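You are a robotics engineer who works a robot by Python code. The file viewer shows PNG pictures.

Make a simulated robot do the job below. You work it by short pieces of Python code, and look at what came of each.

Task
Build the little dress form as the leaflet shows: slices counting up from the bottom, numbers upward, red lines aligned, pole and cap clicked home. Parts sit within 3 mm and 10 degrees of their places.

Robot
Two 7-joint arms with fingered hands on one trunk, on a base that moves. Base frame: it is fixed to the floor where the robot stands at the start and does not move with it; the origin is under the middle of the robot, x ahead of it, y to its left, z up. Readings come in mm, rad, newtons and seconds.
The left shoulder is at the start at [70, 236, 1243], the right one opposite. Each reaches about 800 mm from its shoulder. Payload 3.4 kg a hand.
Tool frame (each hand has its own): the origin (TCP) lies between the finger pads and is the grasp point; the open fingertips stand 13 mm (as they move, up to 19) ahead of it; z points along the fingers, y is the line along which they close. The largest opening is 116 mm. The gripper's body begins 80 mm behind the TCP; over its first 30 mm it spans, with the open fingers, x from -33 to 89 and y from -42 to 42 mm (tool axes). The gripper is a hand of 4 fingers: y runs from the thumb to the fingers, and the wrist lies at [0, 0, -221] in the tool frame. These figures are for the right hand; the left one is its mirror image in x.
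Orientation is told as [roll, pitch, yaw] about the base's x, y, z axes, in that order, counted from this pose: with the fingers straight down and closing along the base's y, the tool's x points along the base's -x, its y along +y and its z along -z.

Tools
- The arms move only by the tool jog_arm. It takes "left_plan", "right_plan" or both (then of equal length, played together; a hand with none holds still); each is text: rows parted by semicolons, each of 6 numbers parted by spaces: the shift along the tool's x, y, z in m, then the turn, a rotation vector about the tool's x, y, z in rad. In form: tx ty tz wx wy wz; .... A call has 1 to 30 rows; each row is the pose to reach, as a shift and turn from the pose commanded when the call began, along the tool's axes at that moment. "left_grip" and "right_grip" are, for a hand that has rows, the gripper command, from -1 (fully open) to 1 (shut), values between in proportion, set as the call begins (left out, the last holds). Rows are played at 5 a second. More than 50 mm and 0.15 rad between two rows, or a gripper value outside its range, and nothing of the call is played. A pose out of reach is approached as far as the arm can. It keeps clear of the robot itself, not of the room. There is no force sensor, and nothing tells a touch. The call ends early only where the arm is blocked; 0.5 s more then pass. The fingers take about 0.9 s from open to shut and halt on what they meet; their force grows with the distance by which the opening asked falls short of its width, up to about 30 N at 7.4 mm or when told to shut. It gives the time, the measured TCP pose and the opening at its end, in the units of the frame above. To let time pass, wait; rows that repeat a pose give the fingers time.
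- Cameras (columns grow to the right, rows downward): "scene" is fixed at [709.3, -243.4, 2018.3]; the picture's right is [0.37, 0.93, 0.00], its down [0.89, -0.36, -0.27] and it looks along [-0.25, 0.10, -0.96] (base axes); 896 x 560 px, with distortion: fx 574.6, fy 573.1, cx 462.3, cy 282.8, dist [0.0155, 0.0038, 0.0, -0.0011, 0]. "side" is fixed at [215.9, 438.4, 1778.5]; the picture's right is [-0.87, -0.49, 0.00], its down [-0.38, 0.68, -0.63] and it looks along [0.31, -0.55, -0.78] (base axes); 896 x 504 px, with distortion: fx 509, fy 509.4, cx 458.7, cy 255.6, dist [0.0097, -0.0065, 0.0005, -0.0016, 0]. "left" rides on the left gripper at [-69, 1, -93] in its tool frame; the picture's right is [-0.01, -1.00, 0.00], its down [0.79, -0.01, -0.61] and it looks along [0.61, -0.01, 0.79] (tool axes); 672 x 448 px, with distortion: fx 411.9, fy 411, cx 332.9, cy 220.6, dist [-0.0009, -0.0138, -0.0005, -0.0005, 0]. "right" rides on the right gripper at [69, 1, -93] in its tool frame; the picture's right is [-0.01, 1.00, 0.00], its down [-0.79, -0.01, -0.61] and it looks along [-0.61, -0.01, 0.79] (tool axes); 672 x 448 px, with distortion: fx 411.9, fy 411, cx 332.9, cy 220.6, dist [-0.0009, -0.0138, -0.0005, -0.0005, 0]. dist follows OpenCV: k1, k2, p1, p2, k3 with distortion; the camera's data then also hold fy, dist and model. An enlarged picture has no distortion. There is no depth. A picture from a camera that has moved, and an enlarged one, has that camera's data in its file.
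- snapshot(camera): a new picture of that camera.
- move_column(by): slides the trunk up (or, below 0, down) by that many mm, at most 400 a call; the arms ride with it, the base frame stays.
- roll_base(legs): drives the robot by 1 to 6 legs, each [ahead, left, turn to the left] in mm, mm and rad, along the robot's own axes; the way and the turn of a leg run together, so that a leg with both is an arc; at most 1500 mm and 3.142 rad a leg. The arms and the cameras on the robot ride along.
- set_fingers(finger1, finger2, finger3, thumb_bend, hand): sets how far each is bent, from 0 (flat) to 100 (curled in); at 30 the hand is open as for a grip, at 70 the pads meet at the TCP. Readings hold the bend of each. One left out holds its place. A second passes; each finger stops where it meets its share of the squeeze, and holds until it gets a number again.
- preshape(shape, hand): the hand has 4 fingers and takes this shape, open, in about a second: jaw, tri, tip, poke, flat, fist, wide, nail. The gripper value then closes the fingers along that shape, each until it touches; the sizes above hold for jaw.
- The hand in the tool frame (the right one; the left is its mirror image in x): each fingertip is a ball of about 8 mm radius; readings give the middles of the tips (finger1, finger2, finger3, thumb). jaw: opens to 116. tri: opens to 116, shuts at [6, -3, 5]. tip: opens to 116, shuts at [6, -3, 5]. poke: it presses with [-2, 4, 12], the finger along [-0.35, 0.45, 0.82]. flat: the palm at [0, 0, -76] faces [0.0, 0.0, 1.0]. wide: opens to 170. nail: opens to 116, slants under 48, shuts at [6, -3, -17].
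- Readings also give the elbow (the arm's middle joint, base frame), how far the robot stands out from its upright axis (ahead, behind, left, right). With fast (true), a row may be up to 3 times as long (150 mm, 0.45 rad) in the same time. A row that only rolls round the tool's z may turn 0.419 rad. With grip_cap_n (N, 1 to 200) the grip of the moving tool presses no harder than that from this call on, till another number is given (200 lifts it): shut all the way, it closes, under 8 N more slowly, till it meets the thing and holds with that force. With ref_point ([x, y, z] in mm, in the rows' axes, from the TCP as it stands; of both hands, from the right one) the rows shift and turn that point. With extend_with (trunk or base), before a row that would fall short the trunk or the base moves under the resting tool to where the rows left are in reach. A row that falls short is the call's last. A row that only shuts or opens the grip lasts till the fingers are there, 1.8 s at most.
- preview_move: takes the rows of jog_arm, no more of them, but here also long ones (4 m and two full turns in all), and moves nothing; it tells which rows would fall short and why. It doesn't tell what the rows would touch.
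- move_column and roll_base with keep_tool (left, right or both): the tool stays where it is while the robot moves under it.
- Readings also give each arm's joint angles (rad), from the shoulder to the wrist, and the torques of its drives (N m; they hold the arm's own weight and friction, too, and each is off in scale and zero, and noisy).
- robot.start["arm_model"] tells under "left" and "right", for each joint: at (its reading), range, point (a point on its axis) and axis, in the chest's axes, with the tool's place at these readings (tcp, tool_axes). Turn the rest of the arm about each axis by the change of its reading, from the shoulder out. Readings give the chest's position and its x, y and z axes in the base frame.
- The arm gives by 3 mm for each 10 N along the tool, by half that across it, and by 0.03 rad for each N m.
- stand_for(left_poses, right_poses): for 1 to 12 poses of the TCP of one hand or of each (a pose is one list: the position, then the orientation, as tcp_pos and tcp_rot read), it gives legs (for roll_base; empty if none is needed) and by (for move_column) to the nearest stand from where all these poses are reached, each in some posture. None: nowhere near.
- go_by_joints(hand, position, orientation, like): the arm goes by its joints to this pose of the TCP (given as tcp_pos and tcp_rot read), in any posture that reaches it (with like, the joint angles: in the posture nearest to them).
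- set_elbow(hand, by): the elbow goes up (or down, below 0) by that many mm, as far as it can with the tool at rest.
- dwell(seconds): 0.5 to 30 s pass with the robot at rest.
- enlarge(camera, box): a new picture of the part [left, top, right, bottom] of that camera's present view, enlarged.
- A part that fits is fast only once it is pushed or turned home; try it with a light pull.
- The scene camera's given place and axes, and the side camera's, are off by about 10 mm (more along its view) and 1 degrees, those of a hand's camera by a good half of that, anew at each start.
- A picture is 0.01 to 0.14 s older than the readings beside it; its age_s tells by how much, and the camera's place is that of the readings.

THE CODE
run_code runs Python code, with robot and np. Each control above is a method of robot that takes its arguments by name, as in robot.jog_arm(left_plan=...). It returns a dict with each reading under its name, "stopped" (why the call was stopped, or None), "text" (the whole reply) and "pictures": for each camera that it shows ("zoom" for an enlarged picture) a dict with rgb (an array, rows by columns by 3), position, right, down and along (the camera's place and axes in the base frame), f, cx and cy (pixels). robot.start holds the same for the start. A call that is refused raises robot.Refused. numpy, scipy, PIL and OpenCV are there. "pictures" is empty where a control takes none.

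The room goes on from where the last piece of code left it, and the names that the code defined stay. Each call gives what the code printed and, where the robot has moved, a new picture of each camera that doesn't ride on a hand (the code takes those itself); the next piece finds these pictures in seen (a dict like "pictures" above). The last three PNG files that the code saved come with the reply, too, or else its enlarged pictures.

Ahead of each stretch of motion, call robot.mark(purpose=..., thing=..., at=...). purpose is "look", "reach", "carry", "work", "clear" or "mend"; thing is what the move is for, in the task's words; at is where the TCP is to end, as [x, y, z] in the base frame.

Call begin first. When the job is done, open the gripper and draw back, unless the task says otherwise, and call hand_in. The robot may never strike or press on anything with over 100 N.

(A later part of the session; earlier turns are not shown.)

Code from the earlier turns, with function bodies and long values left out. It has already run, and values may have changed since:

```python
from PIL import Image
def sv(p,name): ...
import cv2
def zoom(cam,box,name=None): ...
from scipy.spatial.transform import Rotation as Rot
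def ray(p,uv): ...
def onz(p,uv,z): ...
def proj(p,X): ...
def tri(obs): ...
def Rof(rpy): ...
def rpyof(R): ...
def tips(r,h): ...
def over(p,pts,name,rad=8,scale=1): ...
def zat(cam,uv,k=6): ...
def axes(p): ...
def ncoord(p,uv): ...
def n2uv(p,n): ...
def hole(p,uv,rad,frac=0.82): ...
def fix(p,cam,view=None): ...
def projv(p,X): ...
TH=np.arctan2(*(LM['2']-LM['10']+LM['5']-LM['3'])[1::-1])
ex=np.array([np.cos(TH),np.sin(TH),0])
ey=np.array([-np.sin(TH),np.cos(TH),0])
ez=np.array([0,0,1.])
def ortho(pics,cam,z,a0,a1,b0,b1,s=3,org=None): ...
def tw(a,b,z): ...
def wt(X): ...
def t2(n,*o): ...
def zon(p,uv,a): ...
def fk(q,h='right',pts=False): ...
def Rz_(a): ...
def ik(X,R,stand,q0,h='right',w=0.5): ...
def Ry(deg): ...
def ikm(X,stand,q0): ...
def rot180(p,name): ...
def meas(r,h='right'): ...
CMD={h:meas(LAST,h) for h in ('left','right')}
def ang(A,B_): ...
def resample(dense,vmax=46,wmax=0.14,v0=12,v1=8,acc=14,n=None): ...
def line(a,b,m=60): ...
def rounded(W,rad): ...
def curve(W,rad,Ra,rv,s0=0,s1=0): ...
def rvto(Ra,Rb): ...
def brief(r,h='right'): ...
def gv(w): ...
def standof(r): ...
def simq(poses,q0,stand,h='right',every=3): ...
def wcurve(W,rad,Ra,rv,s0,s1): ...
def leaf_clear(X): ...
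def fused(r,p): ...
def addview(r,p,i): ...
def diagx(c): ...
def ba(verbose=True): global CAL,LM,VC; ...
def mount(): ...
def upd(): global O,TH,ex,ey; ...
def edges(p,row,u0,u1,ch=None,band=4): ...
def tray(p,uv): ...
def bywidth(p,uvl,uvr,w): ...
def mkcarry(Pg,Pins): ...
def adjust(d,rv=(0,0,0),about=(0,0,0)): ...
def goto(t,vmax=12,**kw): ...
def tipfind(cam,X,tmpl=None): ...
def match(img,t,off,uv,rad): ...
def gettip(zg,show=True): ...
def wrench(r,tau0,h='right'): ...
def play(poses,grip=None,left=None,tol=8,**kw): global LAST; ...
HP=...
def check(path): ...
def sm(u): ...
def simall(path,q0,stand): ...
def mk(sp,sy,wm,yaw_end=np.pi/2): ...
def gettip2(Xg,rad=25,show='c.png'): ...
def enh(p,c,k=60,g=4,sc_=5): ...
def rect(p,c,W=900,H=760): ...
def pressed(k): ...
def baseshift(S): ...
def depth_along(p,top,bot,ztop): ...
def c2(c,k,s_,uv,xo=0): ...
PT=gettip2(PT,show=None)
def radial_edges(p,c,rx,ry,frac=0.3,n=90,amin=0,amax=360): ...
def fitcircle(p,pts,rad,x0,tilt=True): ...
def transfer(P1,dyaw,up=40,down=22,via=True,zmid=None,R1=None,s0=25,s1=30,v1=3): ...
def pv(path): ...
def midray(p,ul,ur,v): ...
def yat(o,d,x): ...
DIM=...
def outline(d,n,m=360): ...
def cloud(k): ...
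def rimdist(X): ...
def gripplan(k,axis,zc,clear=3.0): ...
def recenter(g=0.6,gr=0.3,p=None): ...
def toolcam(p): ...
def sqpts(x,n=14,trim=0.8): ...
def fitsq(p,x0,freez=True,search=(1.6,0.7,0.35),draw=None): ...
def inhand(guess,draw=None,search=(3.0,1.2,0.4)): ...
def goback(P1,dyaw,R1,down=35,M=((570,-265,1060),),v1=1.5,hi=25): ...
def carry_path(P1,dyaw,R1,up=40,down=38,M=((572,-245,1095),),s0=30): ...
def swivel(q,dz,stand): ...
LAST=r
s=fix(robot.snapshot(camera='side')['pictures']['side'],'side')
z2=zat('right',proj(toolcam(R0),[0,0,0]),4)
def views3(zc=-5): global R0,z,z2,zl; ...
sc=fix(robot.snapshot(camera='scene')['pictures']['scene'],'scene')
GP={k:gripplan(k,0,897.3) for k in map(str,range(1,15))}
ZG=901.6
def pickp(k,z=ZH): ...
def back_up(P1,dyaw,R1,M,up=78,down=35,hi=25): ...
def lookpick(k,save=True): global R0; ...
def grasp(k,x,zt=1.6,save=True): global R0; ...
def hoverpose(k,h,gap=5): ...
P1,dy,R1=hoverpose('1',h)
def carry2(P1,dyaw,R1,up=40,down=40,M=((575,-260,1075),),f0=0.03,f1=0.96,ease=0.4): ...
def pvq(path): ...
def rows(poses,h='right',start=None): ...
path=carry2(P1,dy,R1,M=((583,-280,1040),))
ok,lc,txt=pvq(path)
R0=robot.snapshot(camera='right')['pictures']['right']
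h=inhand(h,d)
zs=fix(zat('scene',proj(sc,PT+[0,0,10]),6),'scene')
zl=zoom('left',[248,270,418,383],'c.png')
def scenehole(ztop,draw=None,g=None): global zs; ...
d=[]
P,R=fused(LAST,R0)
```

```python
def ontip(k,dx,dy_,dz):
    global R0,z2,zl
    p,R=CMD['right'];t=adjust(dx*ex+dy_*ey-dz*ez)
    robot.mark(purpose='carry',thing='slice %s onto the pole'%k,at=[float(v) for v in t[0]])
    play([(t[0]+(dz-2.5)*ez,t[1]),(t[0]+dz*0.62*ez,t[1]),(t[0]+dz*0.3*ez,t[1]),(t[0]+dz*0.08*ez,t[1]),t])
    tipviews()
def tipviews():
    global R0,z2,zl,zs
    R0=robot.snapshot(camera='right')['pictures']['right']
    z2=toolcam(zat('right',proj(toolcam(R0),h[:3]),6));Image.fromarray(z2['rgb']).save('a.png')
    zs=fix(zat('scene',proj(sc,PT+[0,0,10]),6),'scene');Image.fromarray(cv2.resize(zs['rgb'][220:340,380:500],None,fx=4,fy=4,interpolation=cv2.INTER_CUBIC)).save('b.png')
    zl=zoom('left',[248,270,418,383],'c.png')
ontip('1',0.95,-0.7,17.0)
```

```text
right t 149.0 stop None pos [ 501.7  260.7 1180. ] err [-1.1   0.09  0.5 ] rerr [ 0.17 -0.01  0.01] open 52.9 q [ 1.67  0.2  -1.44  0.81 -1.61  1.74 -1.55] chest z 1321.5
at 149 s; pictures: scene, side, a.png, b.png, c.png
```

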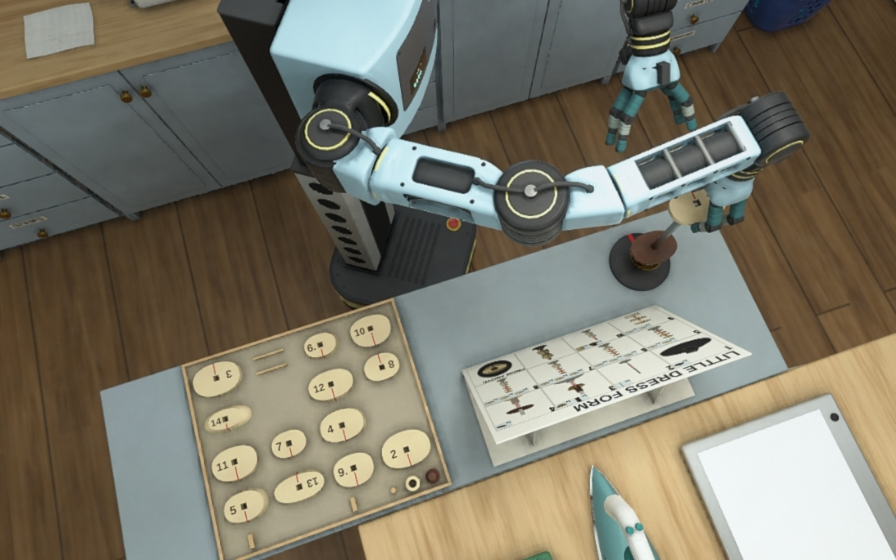

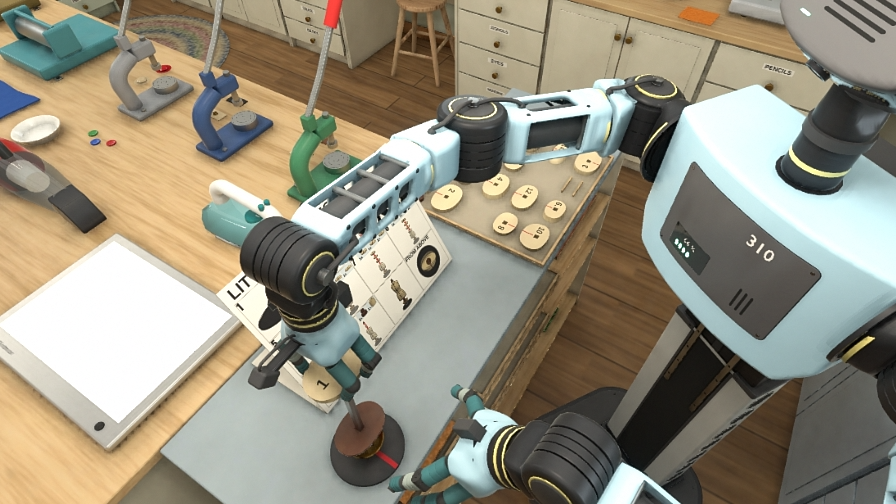

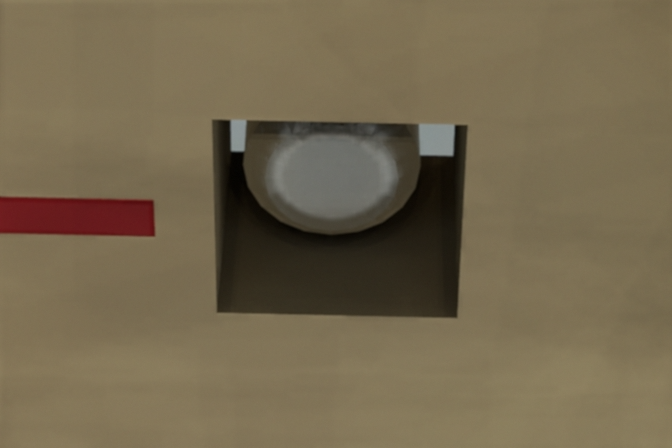

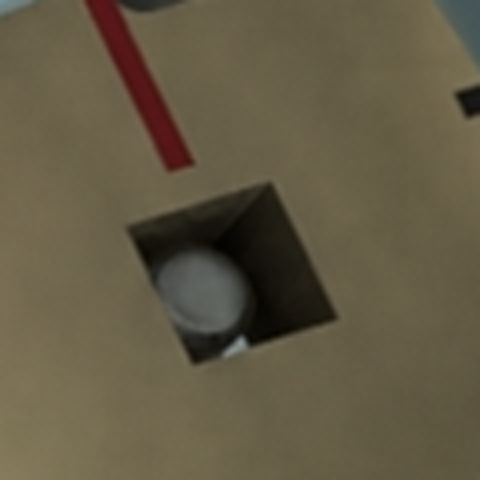

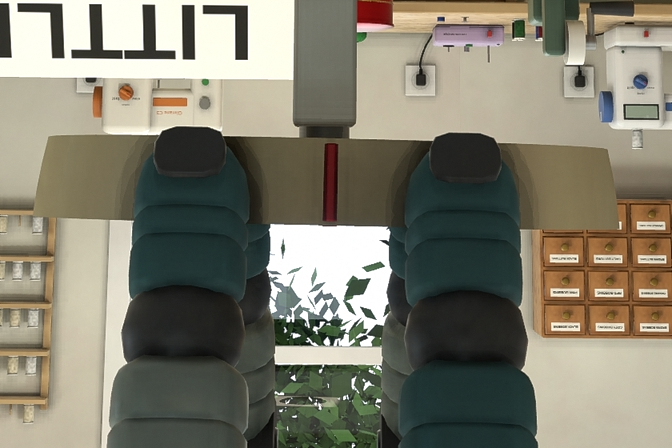

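```python
A3=np.array([ex,ey,ez]).T
x=scenehole(1181.85)
print('scene tip',(onz(zs,(430.9,292.1),1178.1)-PT)@A3,proj(zs,PT))
hh=inhand(h)
for dz in (3.0,3.75,4.5): print(dz,onz(z2,(331.5,176),hh[2]+dz)-hh[:3])
```

```text
scene hole ex 0.36 ey 0.25 yaw 0.10 56 0.034
scene tip [-0.11  0.11 -0.01] [430.71 292.56]
in hand [-0.6  -1.51  0.92] yaw 1.69 56 0.011
3.0 [ 0.18 -0.32  3.  ]
3.75 [-0.39 -0.34  3.75]
4.5 [-0.97 -0.36  4.5 ]
at 149 s; pictures: 496_zoom.png, 497_zoom.png
```

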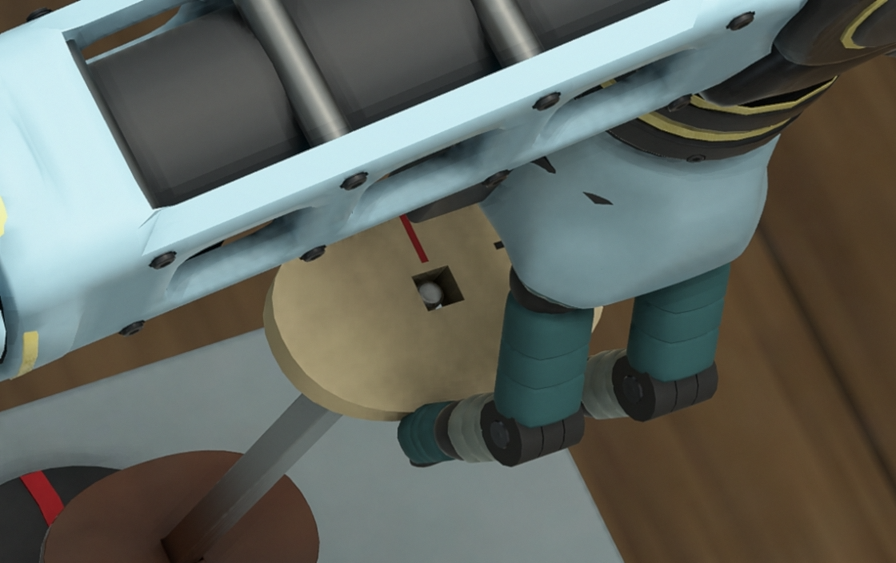

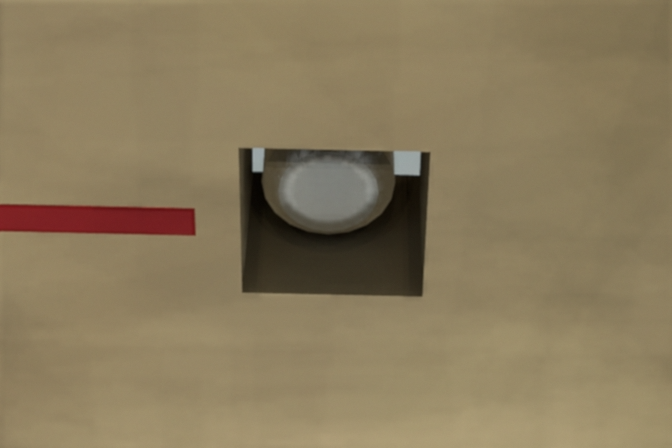

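```python
TT={'right':(z2['rgb'][176-50:176+50,331-72:331+72].copy(),np.array([72.5,50.0])),'scene':(zs['rgb'][292-9:292+10,431-9:431+10].copy(),np.array([8.9,9.1]))}
def enter(k,dx,dy_,dz):
    global R0,zl
    t=adjust(dx*ex+dy_*ey-dz*ez)
    robot.mark(purpose='carry',thing='slice %s onto the pole'%k,at=[float(v) for v in t[0]])
    play([(t[0]+(dz-1.0)*ez,t[1]),(t[0]+dz*0.45*ez,t[1]),t])
    R0=robot.snapshot(camera='right')['pictures']['right']
    z2=toolcam(zat('right',proj(toolcam(R0),h[:3]),6));zl=zoom('left',[248,270,418,383])
    Image.fromarray(np.hstack([z2['rgb'],zl['rgb']])).save('a.png')
enter('1',-0.4,-0.35,7.5)
```

```text
right t 149.9 stop None pos [ 501.4  259.6 1173. ] err [-0.99 -0.68  1.  ] rerr [ 0.29 -0.01  0.01] open 52.9 q [ 1.65  0.21 -1.44  0.84 -1.61  1.73 -1.54] chest z 1321.5
at 150 s; pictures: scene, side, a.png
```

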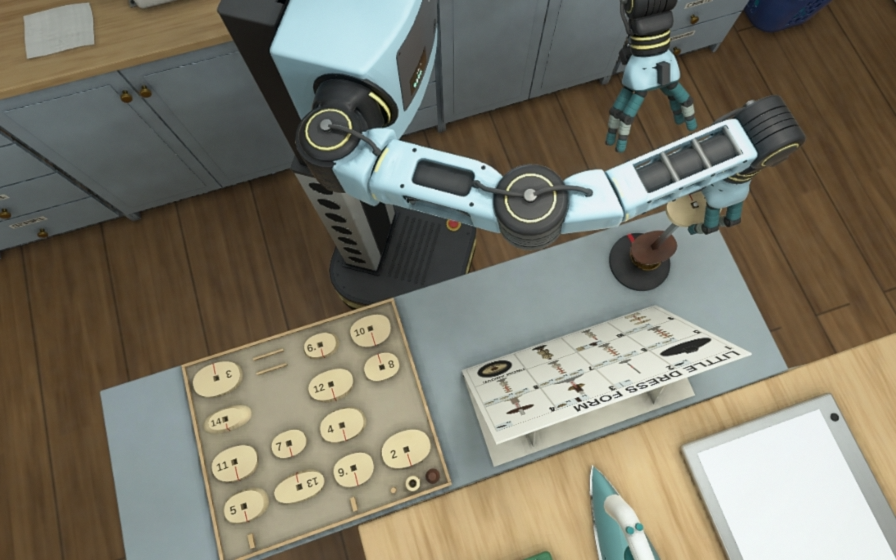

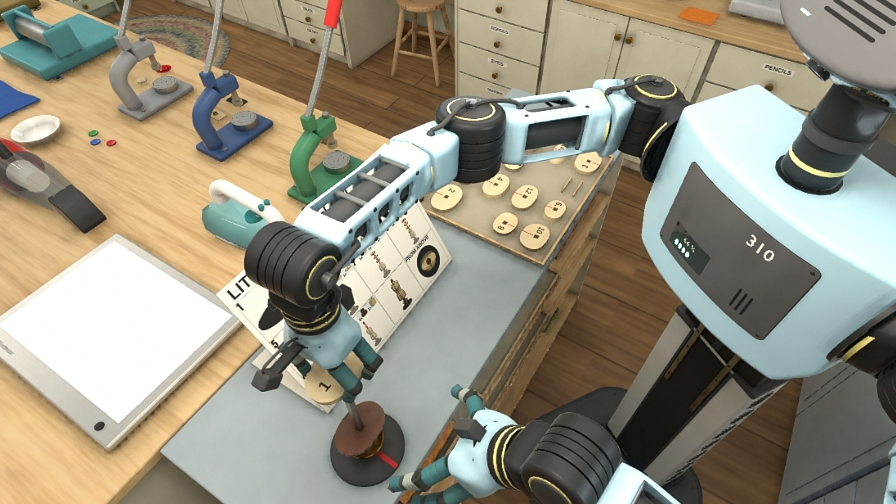

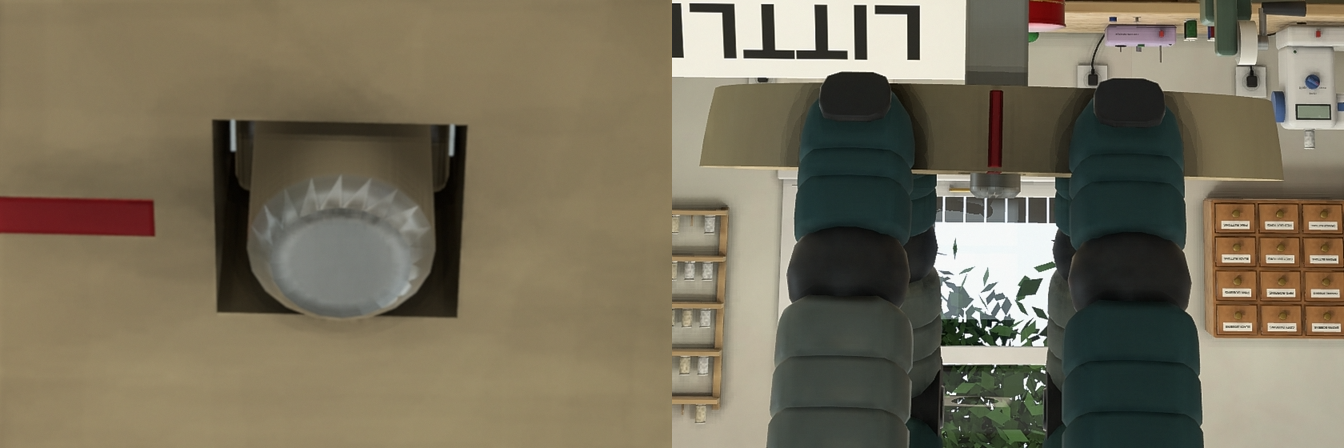

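```python
def lower_release(k,zrel=1115.0,extra=9):
    global R0
    p,R=CMD['right'];t=(np.r_[p[:2],zrel],R)
    robot.mark(purpose='carry',thing='slice %s down the pole'%k,at=[float(v) for v in t[0]])
    goto(t,vmax=20)
    robot.mark(purpose='clear',thing='slice '+k,at=[float(v) for v in t[0]])
    r=play([t],grip=gv(GP[k]['width']+extra))
    R0=robot.snapshot(camera='right')['pictures']['right']
    L=robot.snapshot(camera='left')['pictures']['left']
    Image.fromarray(np.hstack([R0['rgb'],L['rgb'][::-1,::-1]])).save('a.png')
    return L
L=lower_release('1')
zl2=zoom('left',[248,0,418,113]);Image.fromarray(zl2['rgb'][::-1,::-1]).save('b.png')
```

```text
right t 151.3 stop None pos [ 500.6  260.7 1114. ] err [-1.79  0.42 -1.  ] rerr [ 0.17 -0.12  0.01] open 52.8 q [ 1.56  0.24 -1.48  0.89 -1.64  1.63 -1.52] chest z 1321.5
right t 152.5 stop None pos [ 500.5  260.6 1114.1] err [-1.89  0.32 -0.9 ] rerr [ 0.17 -0.12  0.01] open 68.4 q [ 1.56  0.24 -1.48  0.89 -1.64  1.63 -1.52] chest z 1321.5
at 153 s; pictures: scene, side, a.png, b.png
```

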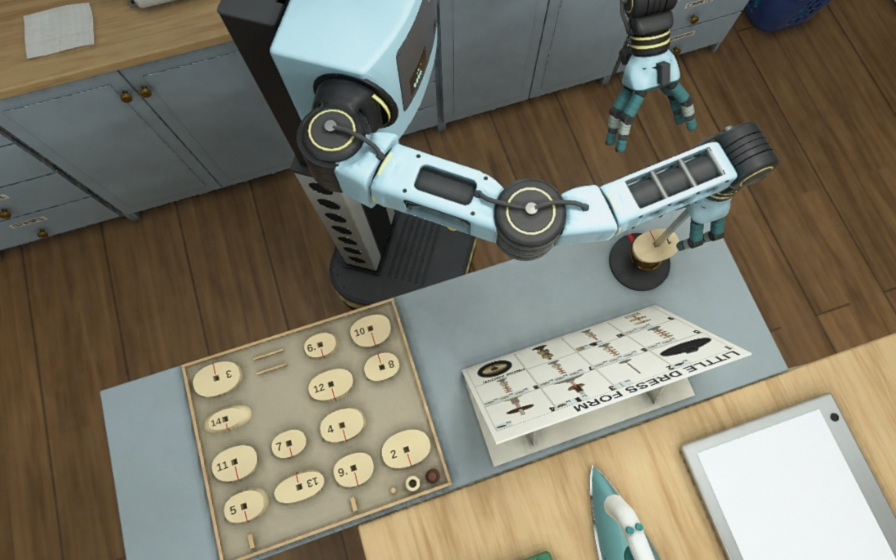

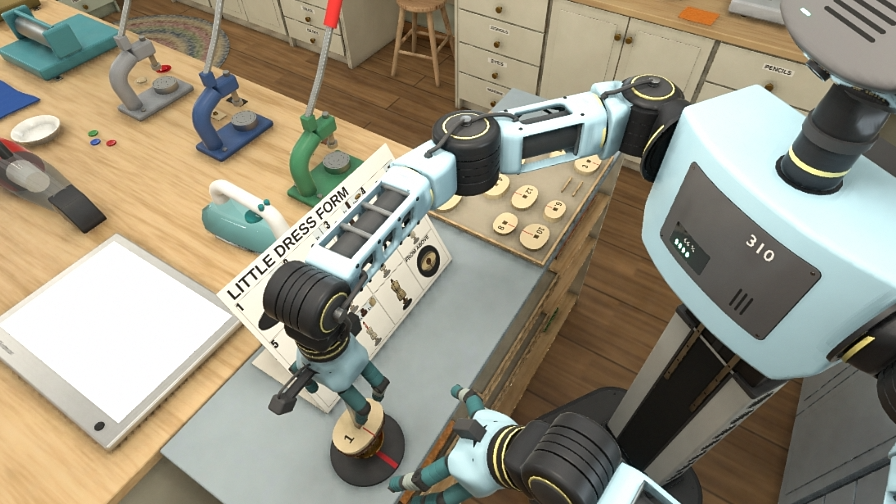

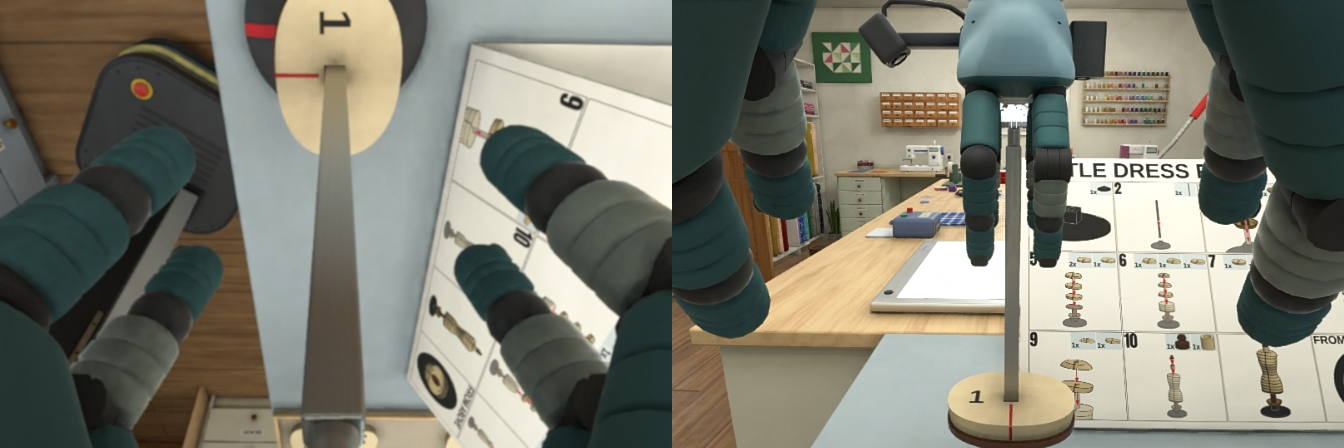

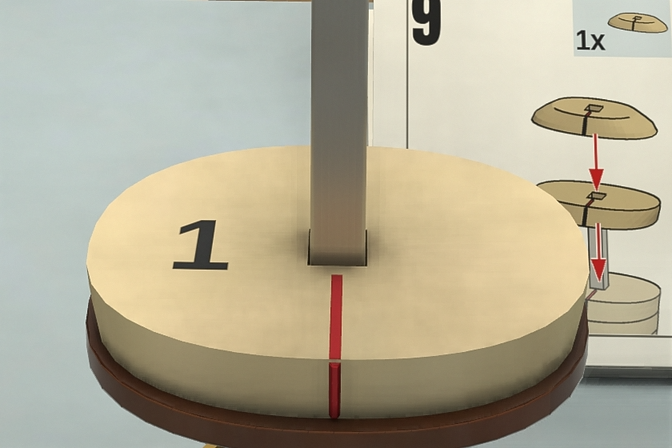

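```python
import itertools
def lcl(path):
    pts=np.array([p_+HP@R_.T for p_,R_ in path]);return leaf_clear(pts.reshape(-1,3)).min()
def plen(path): return np.linalg.norm(np.diff(np.array([CMD['right'][0]]+[a for a,_ in path]),axis=0),axis=1).sum()
def goback2(P1,dyaw,R1,M,down=30,hi=25,side=75,rise=14,ease=0.4):
    p,R=CMD['right']
    W=[p,p-(side+25)*ey+rise*ez]+[np.array(m,float) for m in M]+[P1+[0,0,down+hi],P1]
    P,s_=rounded(W,[40]+[160]*len(M)+[30]);u=np.clip((s_-side+20)/(s_[-1]-side+20-down),0,1);u=(1-ease)*u+ease*(3*u*u-2*u**3)
    Rn=Rz_(np.radians(dyaw))@R;rvx=rvto(Rn,R1);assert np.linalg.norm(rvx)<0.15
    return resample([(a,Rot.from_rotvec(rvx*k).as_matrix()@Rz_(np.radians(dyaw)*k)@R) for a,k in zip(P,u)],vmax=48,wmax=0.145,v0=12,v1=1.5,acc=10)
def best(maker,cands,minclear=42,q3=-0.55,q1=0.35,verbose=True):
    L_=[]
    for M in cands:
        pa=maker(M);c=lcl(pa)
        if c>=minclear and len(pa)<=30: L_.append((plen(pa),c,M,pa))
    L_.sort(key=lambda a:a[0]);st=standof(LAST);fb=None
    for ln,c,M,pa in L_[:40]:
        Q,E=simall(pa,LAST['right_joint angles'],st);sco=min(q3-Q[:,2].max(),Q[:,0].min()-q1)
        if E.max()<0.5 and (fb is None or sco>fb[0]): fb=(sco,ln,c,M,pa,Q)
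        if E.max()<0.5 and sco>=0 and pvq(pa)[0]: fb=(sco,ln,c,M,pa,Q);break
    sco,ln,c,M,pa,Q=fb;ok,_,txt=pvq(pa)
    if verbose: print('path',len(pa),'rows len %.0f leaflet %.0f'%(ln,c),M,'score %.2f'%sco,'q end',Q[-1].round(2),txt.split('\n')[0][:120])
    assert ok;return pa
CM=[((x_,y_,z_),) for x_ in (510,535,560,585,610) for y_ in (-180,-230,-280,-330,-380) for z_ in (985,1015,1050,1085)]
P1=pickp('2')-2.0*ey
path=best(lambda M:goback2(P1,-180,Ry(90),M),CM)
print(np.array([a for a,_ in path]).round().tolist())
```

```text
path 28 rows len 730 leaflet 44 ((510, -230, 1015),) score 0.89 q end [ 1.32  1.87 -2.    1.61 -1.51  0.9   0.7 ] every row is in reach
[[502.0, 248.0, 1117.0], [501.0, 227.0, 1120.0], [499.0, 196.0, 1124.0], [498.0, 160.0, 1125.0], [499.0, 125.0, 1119.0], [500.0, 94.0, 1110.0], [501.0, 66.0, 1101.0], [502.0, 39.0, 1094.0], [502.0, 13.0, 1086.0], [503.0, -12.0, 1079.0], [504.0, -36.0, 1072.0], [505.0, -60.0, 1065.0], [505.0, -83.0, 1058.0], [507.0, -106.0, 1051.0], [510.0, -129.0, 1044.0], [514.0, -152.0, 1037.0], [520.0, -175.0, 1030.0], [528.0, -198.0, 1023.0], [538.0, -220.0, 1015.0], [552.0, -242.0, 1008.0], [571.0, -261.0, 1000.0], [594.0, -278.0, 993.0], [621.0, -293.0, 986.0], [650.0, -310.0, 979.0], [673.0, -322.0, 964.0], [678.0, -325.0, 940.0], [678.0, -325.0, 924.0], [678.0, -325.0, 917.0]]
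at 153 s; pictures: scene, side
```

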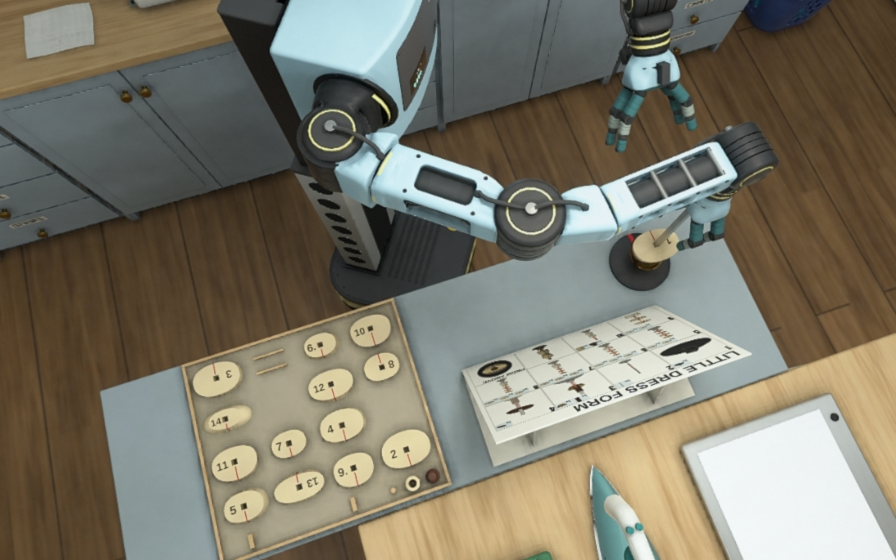

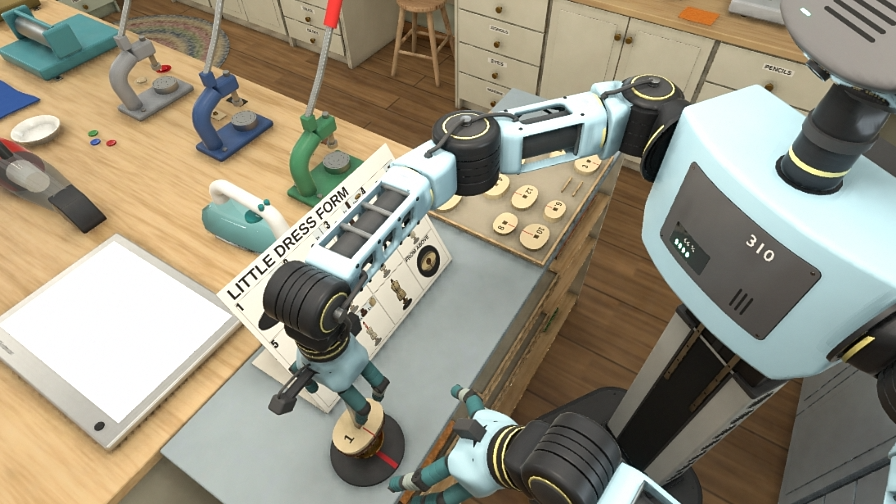

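```python
robot.mark(purpose='reach',thing='slice 2',at=[float(v) for v in pickp('2',ZG)])
r=play(path,grip=gv(65.3))
x=lookpick('2',save=False);Image.fromarray(R0['rgb']).save('a.png');print(GP['2'])
X=gettip2(PT,show=None)
z=zat('side',proj(s,tw(275,0,905)),6);Image.fromarray(z['rgb']).save('b.png')
```

```text
right t 159.5 stop None pos [ 678.5 -324.7  918.5] err [0.3  0.79 1.9 ] rerr [-0.12 -0.17  0.21] open 65.0 q [ 1.28  1.86 -1.97  1.63 -1.51  0.89  0.71] chest z 1325.7
in hand [-1.41 -0.91 19.16] yaw 0.16 56 0.005
expected [-1.16 -0.49 18.51]
{'off': np.float64(-1.8), 'width': np.float64(60.0), 'open': np.float64(66.2), 'nb': (np.float64(42.6), '4'), 'rim': np.float64(28.7)}
tip -0.6 -0.45 1178.11 gap 0.06
at 160 s; pictures: scene, side, a.png, b.png
```

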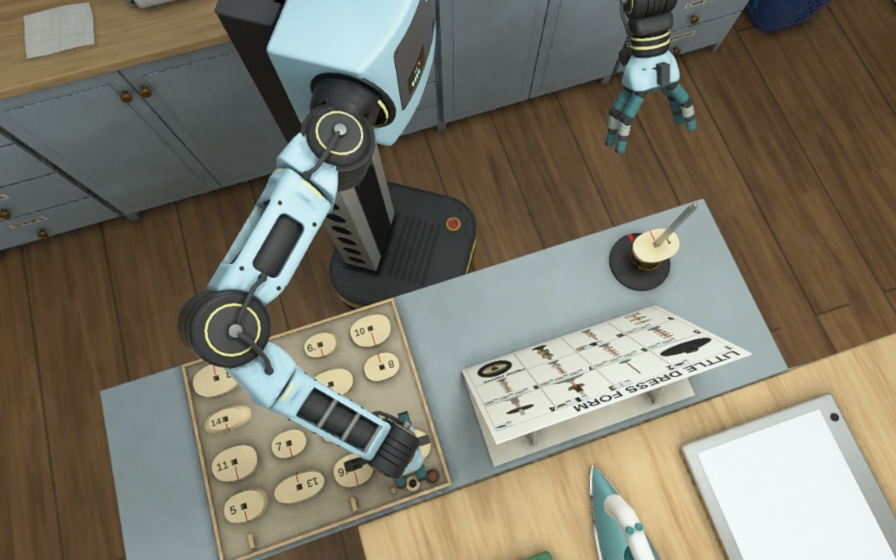

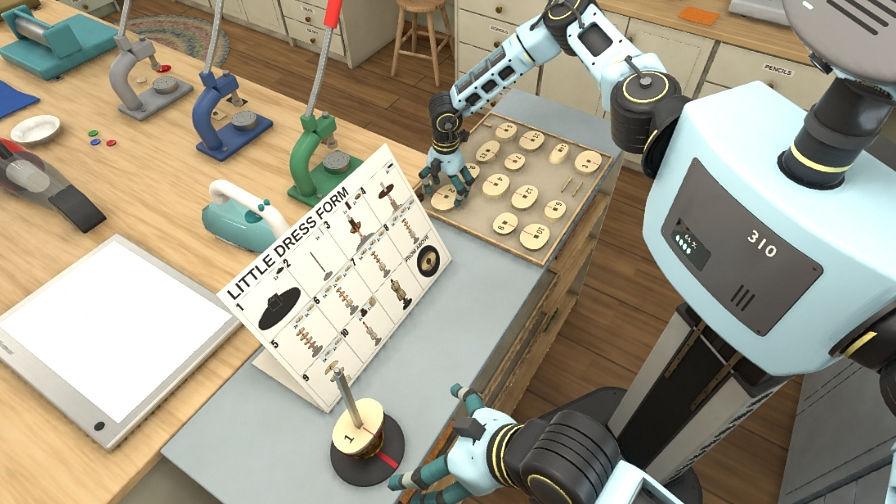

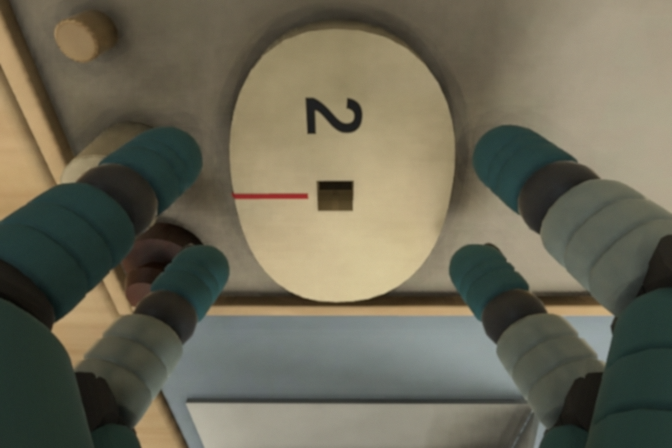

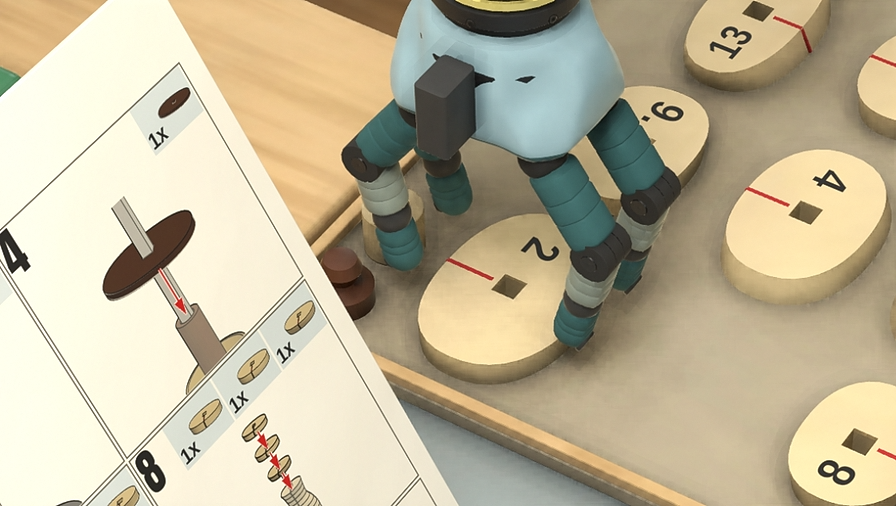

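```python
TS=12.0
PC={270:PT+3.1*ex-0.95*ey,90:PT+2.4*ex-1.4*ey}
def grasp(k,x,zt=1.6,xo=0,yo=0,save=True):
    global R0
    p,R=CMD['right'];want=np.array([xo,GP[k]['off']+yo,zt])
    t=(p+R@(x[:3]-want),R@Rz_(x[3]*0.7))
    robot.mark(purpose='reach',thing='slice '+k,at=[float(v) for v in t[0]])
    mid=(t[0]+(p[2]-t[0][2])*0.6*ez,t[1]);m2=(t[0]+2.5*ez,t[1])
    play([mid,m2,t])
    r=play([t],grip=1,grip_cap_n=10)
    R0=robot.snapshot(camera='right')['pictures']['right'];d=[]
    h=inhand(np.r_[want,0],d);print(r['right_fingertips'])
    if save: Image.fromarray(R0['rgb']).save('a.png')
    return h
h=grasp('2',x,xo=-2.0)
P1,dy,R1=hoverpose('2',h,gap=3)
path=best(lambda M:carry2(P1,dy,R1,M=M),CM)
```

```text
right t 160.6 stop None pos [ 678.3 -325.   900.9] err [1.02 1.04 1.86] rerr [-0.   -0.06  0.32] open 64.8 q [ 1.26  1.82 -2.01  1.58 -1.48  0.83  0.7 ] chest z 1325.0
right t 161.6 stop None pos [ 678.2 -324.9  900.7] err [0.92 1.14 1.66] rerr [-0.01 -0.17  0.21] open 54.6 q [ 1.26  1.82 -2.01  1.58 -1.48  0.82  0.7 ] chest z 1324.9
in hand [-2.59 -0.75  1.47] yaw 1.21 56 0.007
[[18.5, 37.3, 4.1], [-18.8, 37.9, 4.4], [-19.1, -36.2, 4.1], [17.4, -34.0, 3.5]]
path 28 rows len 775 leaflet 42 ((535, -230, 1050),) score 0.79 q end [ 1.68  0.14 -1.41  0.7  -1.64  1.77 -1.61] every row is in reach
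at 162 s; pictures: scene, side, a.png
```

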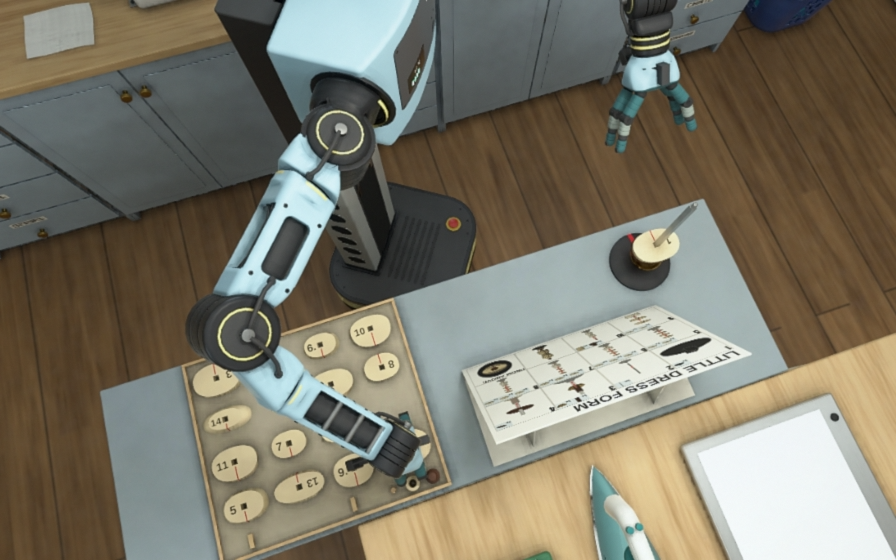

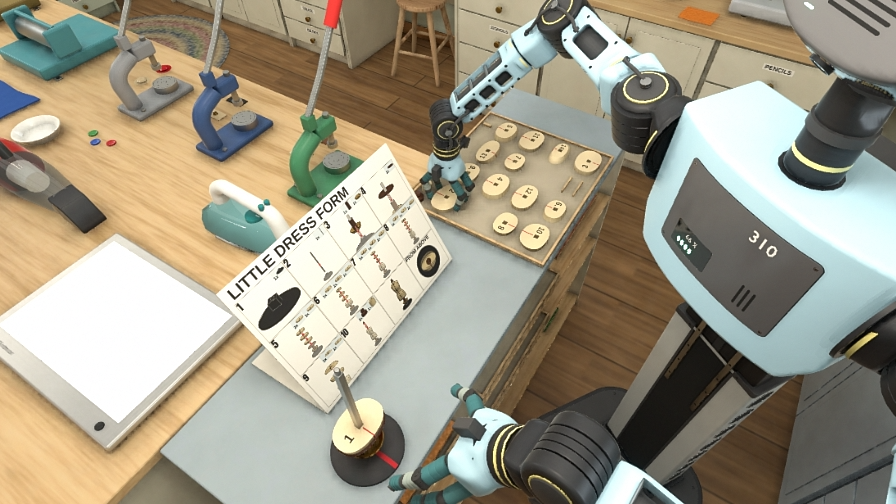

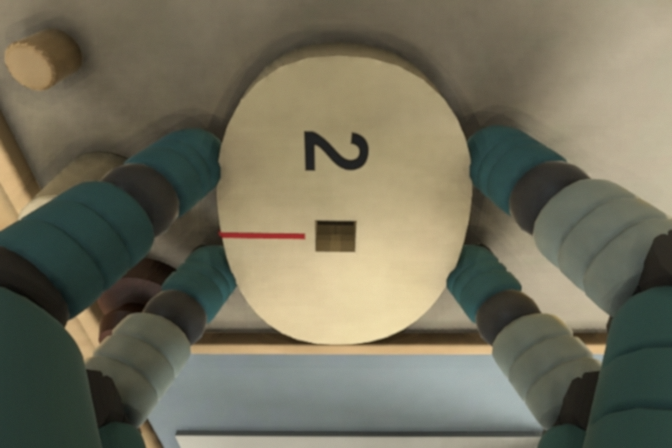

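```python
def where(k,save=True):
    global zl,zs,R0,h,z2
    R0=robot.snapshot(camera='right')['pictures']['right'];d=[]
    h=inhand(h,d)
    zl=zoom('left',[248,270,418,383]);im=zl['rgb'].astype(float)[:,295:360]
    m=((im[...,0]>1.75*im[...,1])&(im[...,0]>35));m[:40]=0
    n,lab,stt,cen=cv2.connectedComponentsWithStats(m.astype(np.uint8));i=1+np.argmax(stt[1:,4]);v0,hh=stt[i,1],stt[i,3]
    vm=v0+(hh-1)/2;um=295+np.where(lab[int(vm)-12:int(vm)+13]==i)[1].mean()
    fr=(DIM[str(int(k)-1)][0]+DIM[k][0])/2;D=265-fr
    ztop=1176.6+(vm-187.5)*D/1677+5.7
    x=scenehole(ztop,d,g=np.r_[PT[:2],ztop,TH])
    eyl=(um-324.3+0.01*(vm-197))*D/1677-0.45*fr/30+fr*(x[3]-TH-0.002)*0.7
    zr=meas(LAST)[0][2]-h[2]+2.5
    o=np.array([(x[:3]-PT)@ex+0.1,(x[:3]-PT)@ey-0.1])
    print('left: line h %d px, ztop %.1f (by reading %.1f), gap over tip %.1f, ey %.2f | scene %.2f %.2f'%(hh,ztop,zr,ztop-TS-1178.1,eyl,*o))
    if save:
        a=cv2.resize(d[1][200:340,370:510],(448,448),interpolation=cv2.INTER_CUBIC)
        Image.fromarray(np.hstack([d[0][:,150:520],a,zl['rgb']])).save('a.png')
    return o[0],(eyl+o[1])/2,ztop
robot.mark(purpose='carry',thing='slice 2',at=[float(v) for v in P1])
r=play(path)
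w=where('2')
```

```text
right t 167.9 stop None pos [ 497.6  265.4 1195.7] err [-4.21  2.98  1.12] rerr [-0.   -0.   -0.05] open 54.2 q [ 1.67  0.15 -1.37  0.74 -1.67  1.78 -1.58] chest z 1323.8
in hand [-2.87 -0.74  0.88] yaw 1.42 56 0.01
scene hole ex -1.37 ey 1.51 yaw 0.30 55 0.052
left: line h 81 px, ztop 1198.8 (by reading 1197.3), gap over tip 8.7, ey 2.03 | scene -1.27 1.41
at 168 s; pictures: scene, side, a.png
```

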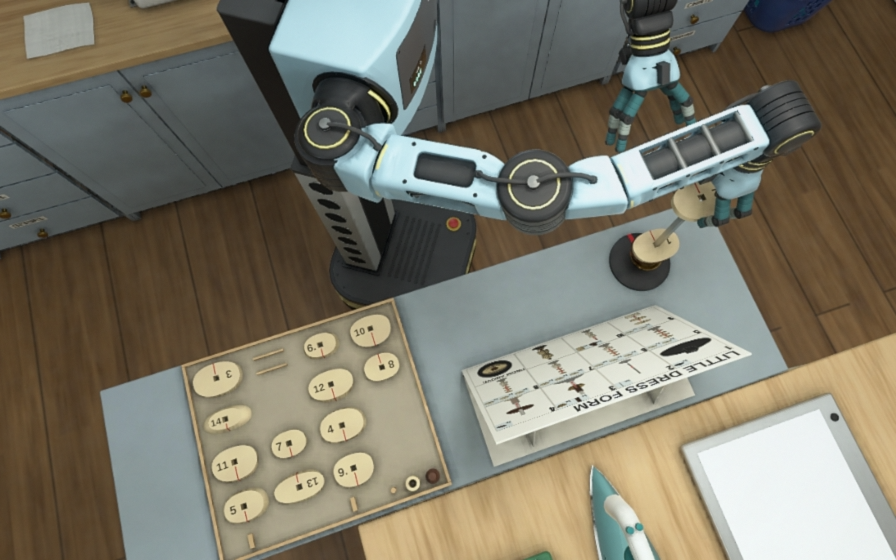

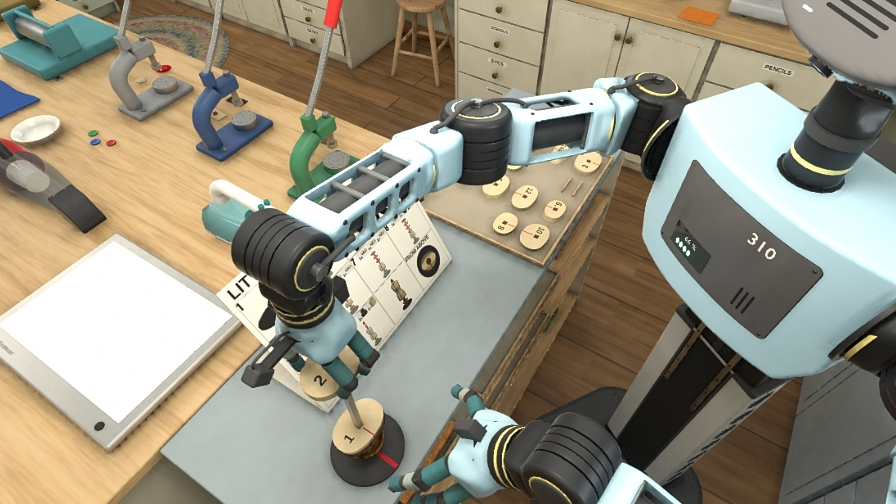

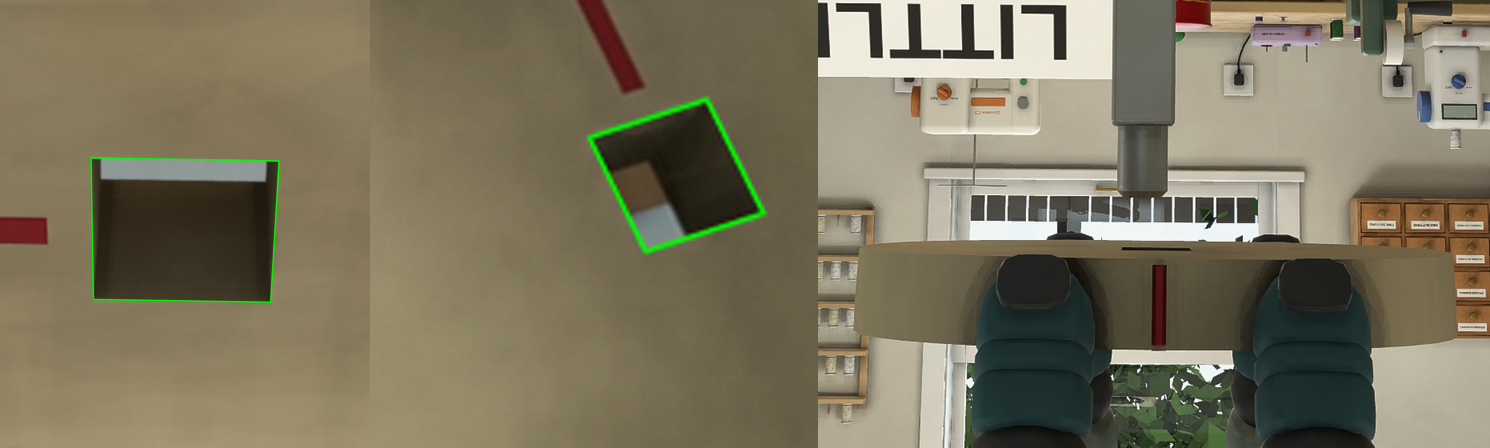

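```python
def ontip(k,dx,dy_,dz):
    t=adjust(dx*ex+dy_*ey-dz*ez)
    robot.mark(purpose='carry',thing='slice %s onto the pole'%k,at=[float(v) for v in t[0]])
    play([(t[0]+(dz-2.5)*ez,t[1]),(t[0]+dz*0.62*ez,t[1]),(t[0]+dz*0.3*ez,t[1]),(t[0]+dz*0.08*ez,t[1]),t])
ontip('2',1.3,-2.0,17.4)
w=where('2')
```

```text
right t 170.1 stop None pos [ 500.9  261.3 1178.2] err [-2.12  0.94  1.02] rerr [-0.   -0.   -0.05] open 53.9 q [ 1.63  0.19 -1.38  0.81 -1.67  1.76 -1.56] chest z 1323.8
in hand [-2.97 -0.84  1.24] yaw 1.26 56 0.008
scene hole ex 0.55 ey -1.80 yaw 0.01 56 0.038
left: line h 78 px, ztop 1178.8 (by reading 1179.5), gap over tip -11.3, ey -1.80 | scene 0.65 -1.90
at 170 s; pictures: scene, side, a.png
```

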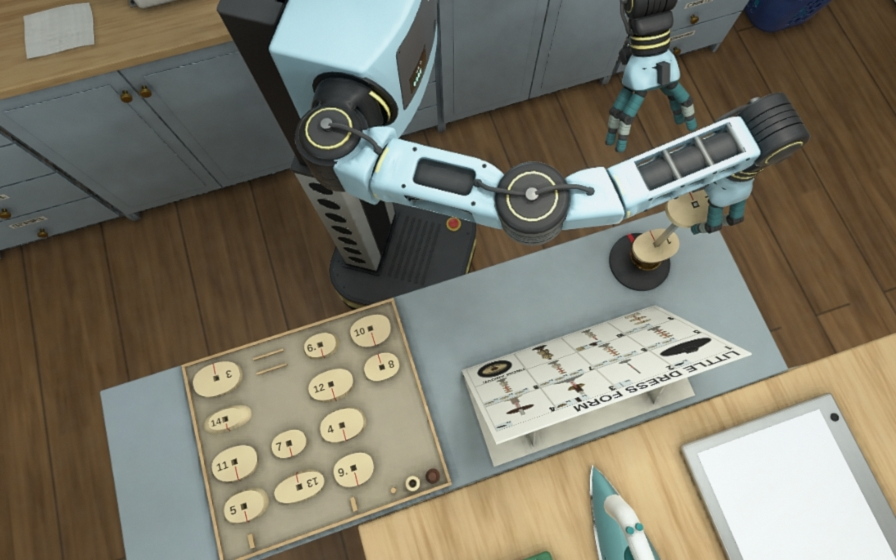

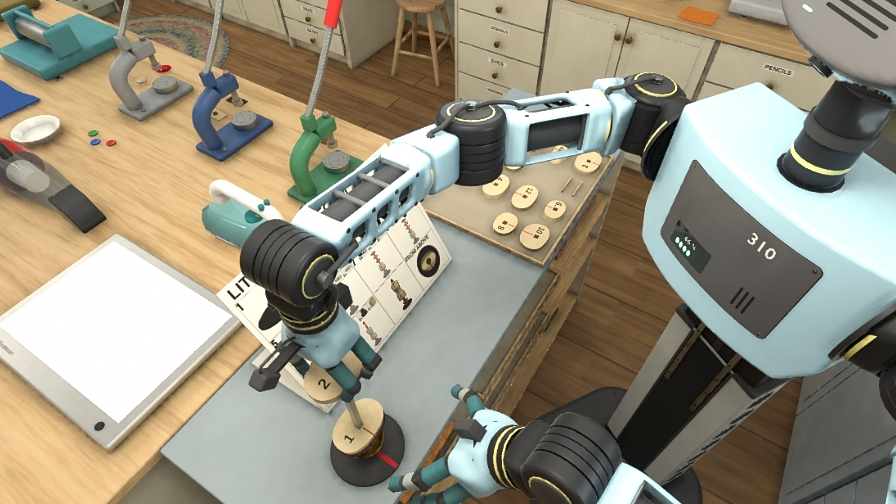

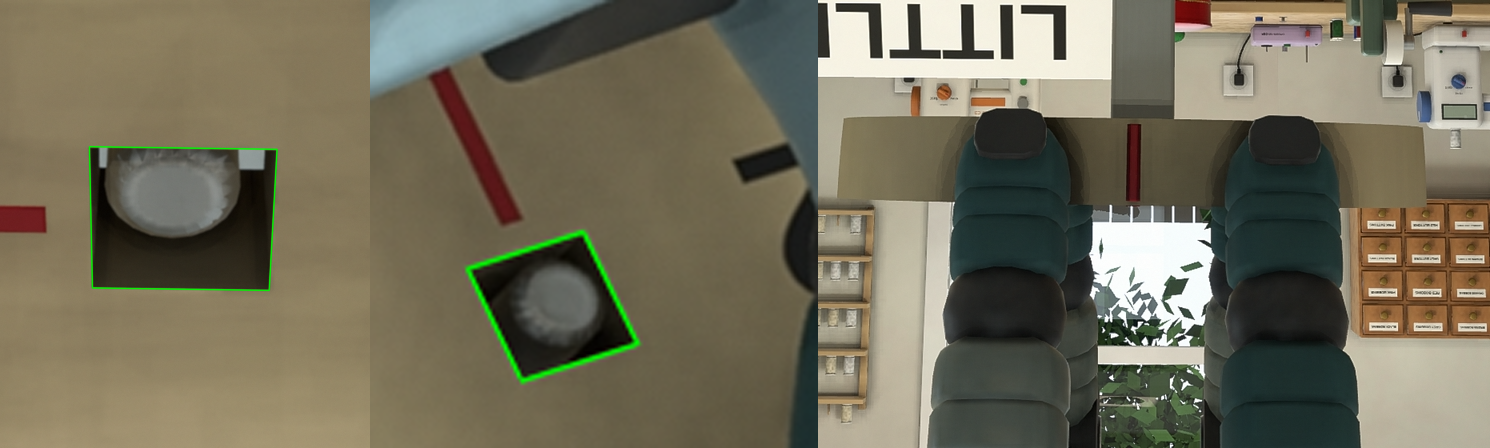

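```python
def trim(k,dx,dy_,dz=0):
    t=adjust(dx*ex+dy_*ey-dz*ez)
    robot.mark(purpose='carry',thing='slice %s onto the pole'%k,at=[float(v) for v in t[0]]);play([t])
trim('2',-0.6,1.8,0)
w=where('2')
```

```text
right t 170.9 stop None pos [ 500.6  262.1 1177.9] err [-1.9  -0.09  0.72] rerr [-0.   -0.   -0.05] open 53.9 q [ 1.63  0.18 -1.38  0.8  -1.67  1.76 -1.56] chest z 1323.8
in hand [-3.14 -0.84  1.41] yaw 1.23 56 0.01
scene hole ex -0.03 ey -0.33 yaw -0.12 56 0.044
left: line h 78 px, ztop 1178.9 (by reading 1179.0), gap over tip -11.2, ey -0.49 | scene 0.07 -0.43
at 171 s; pictures: scene, side, a.png
```

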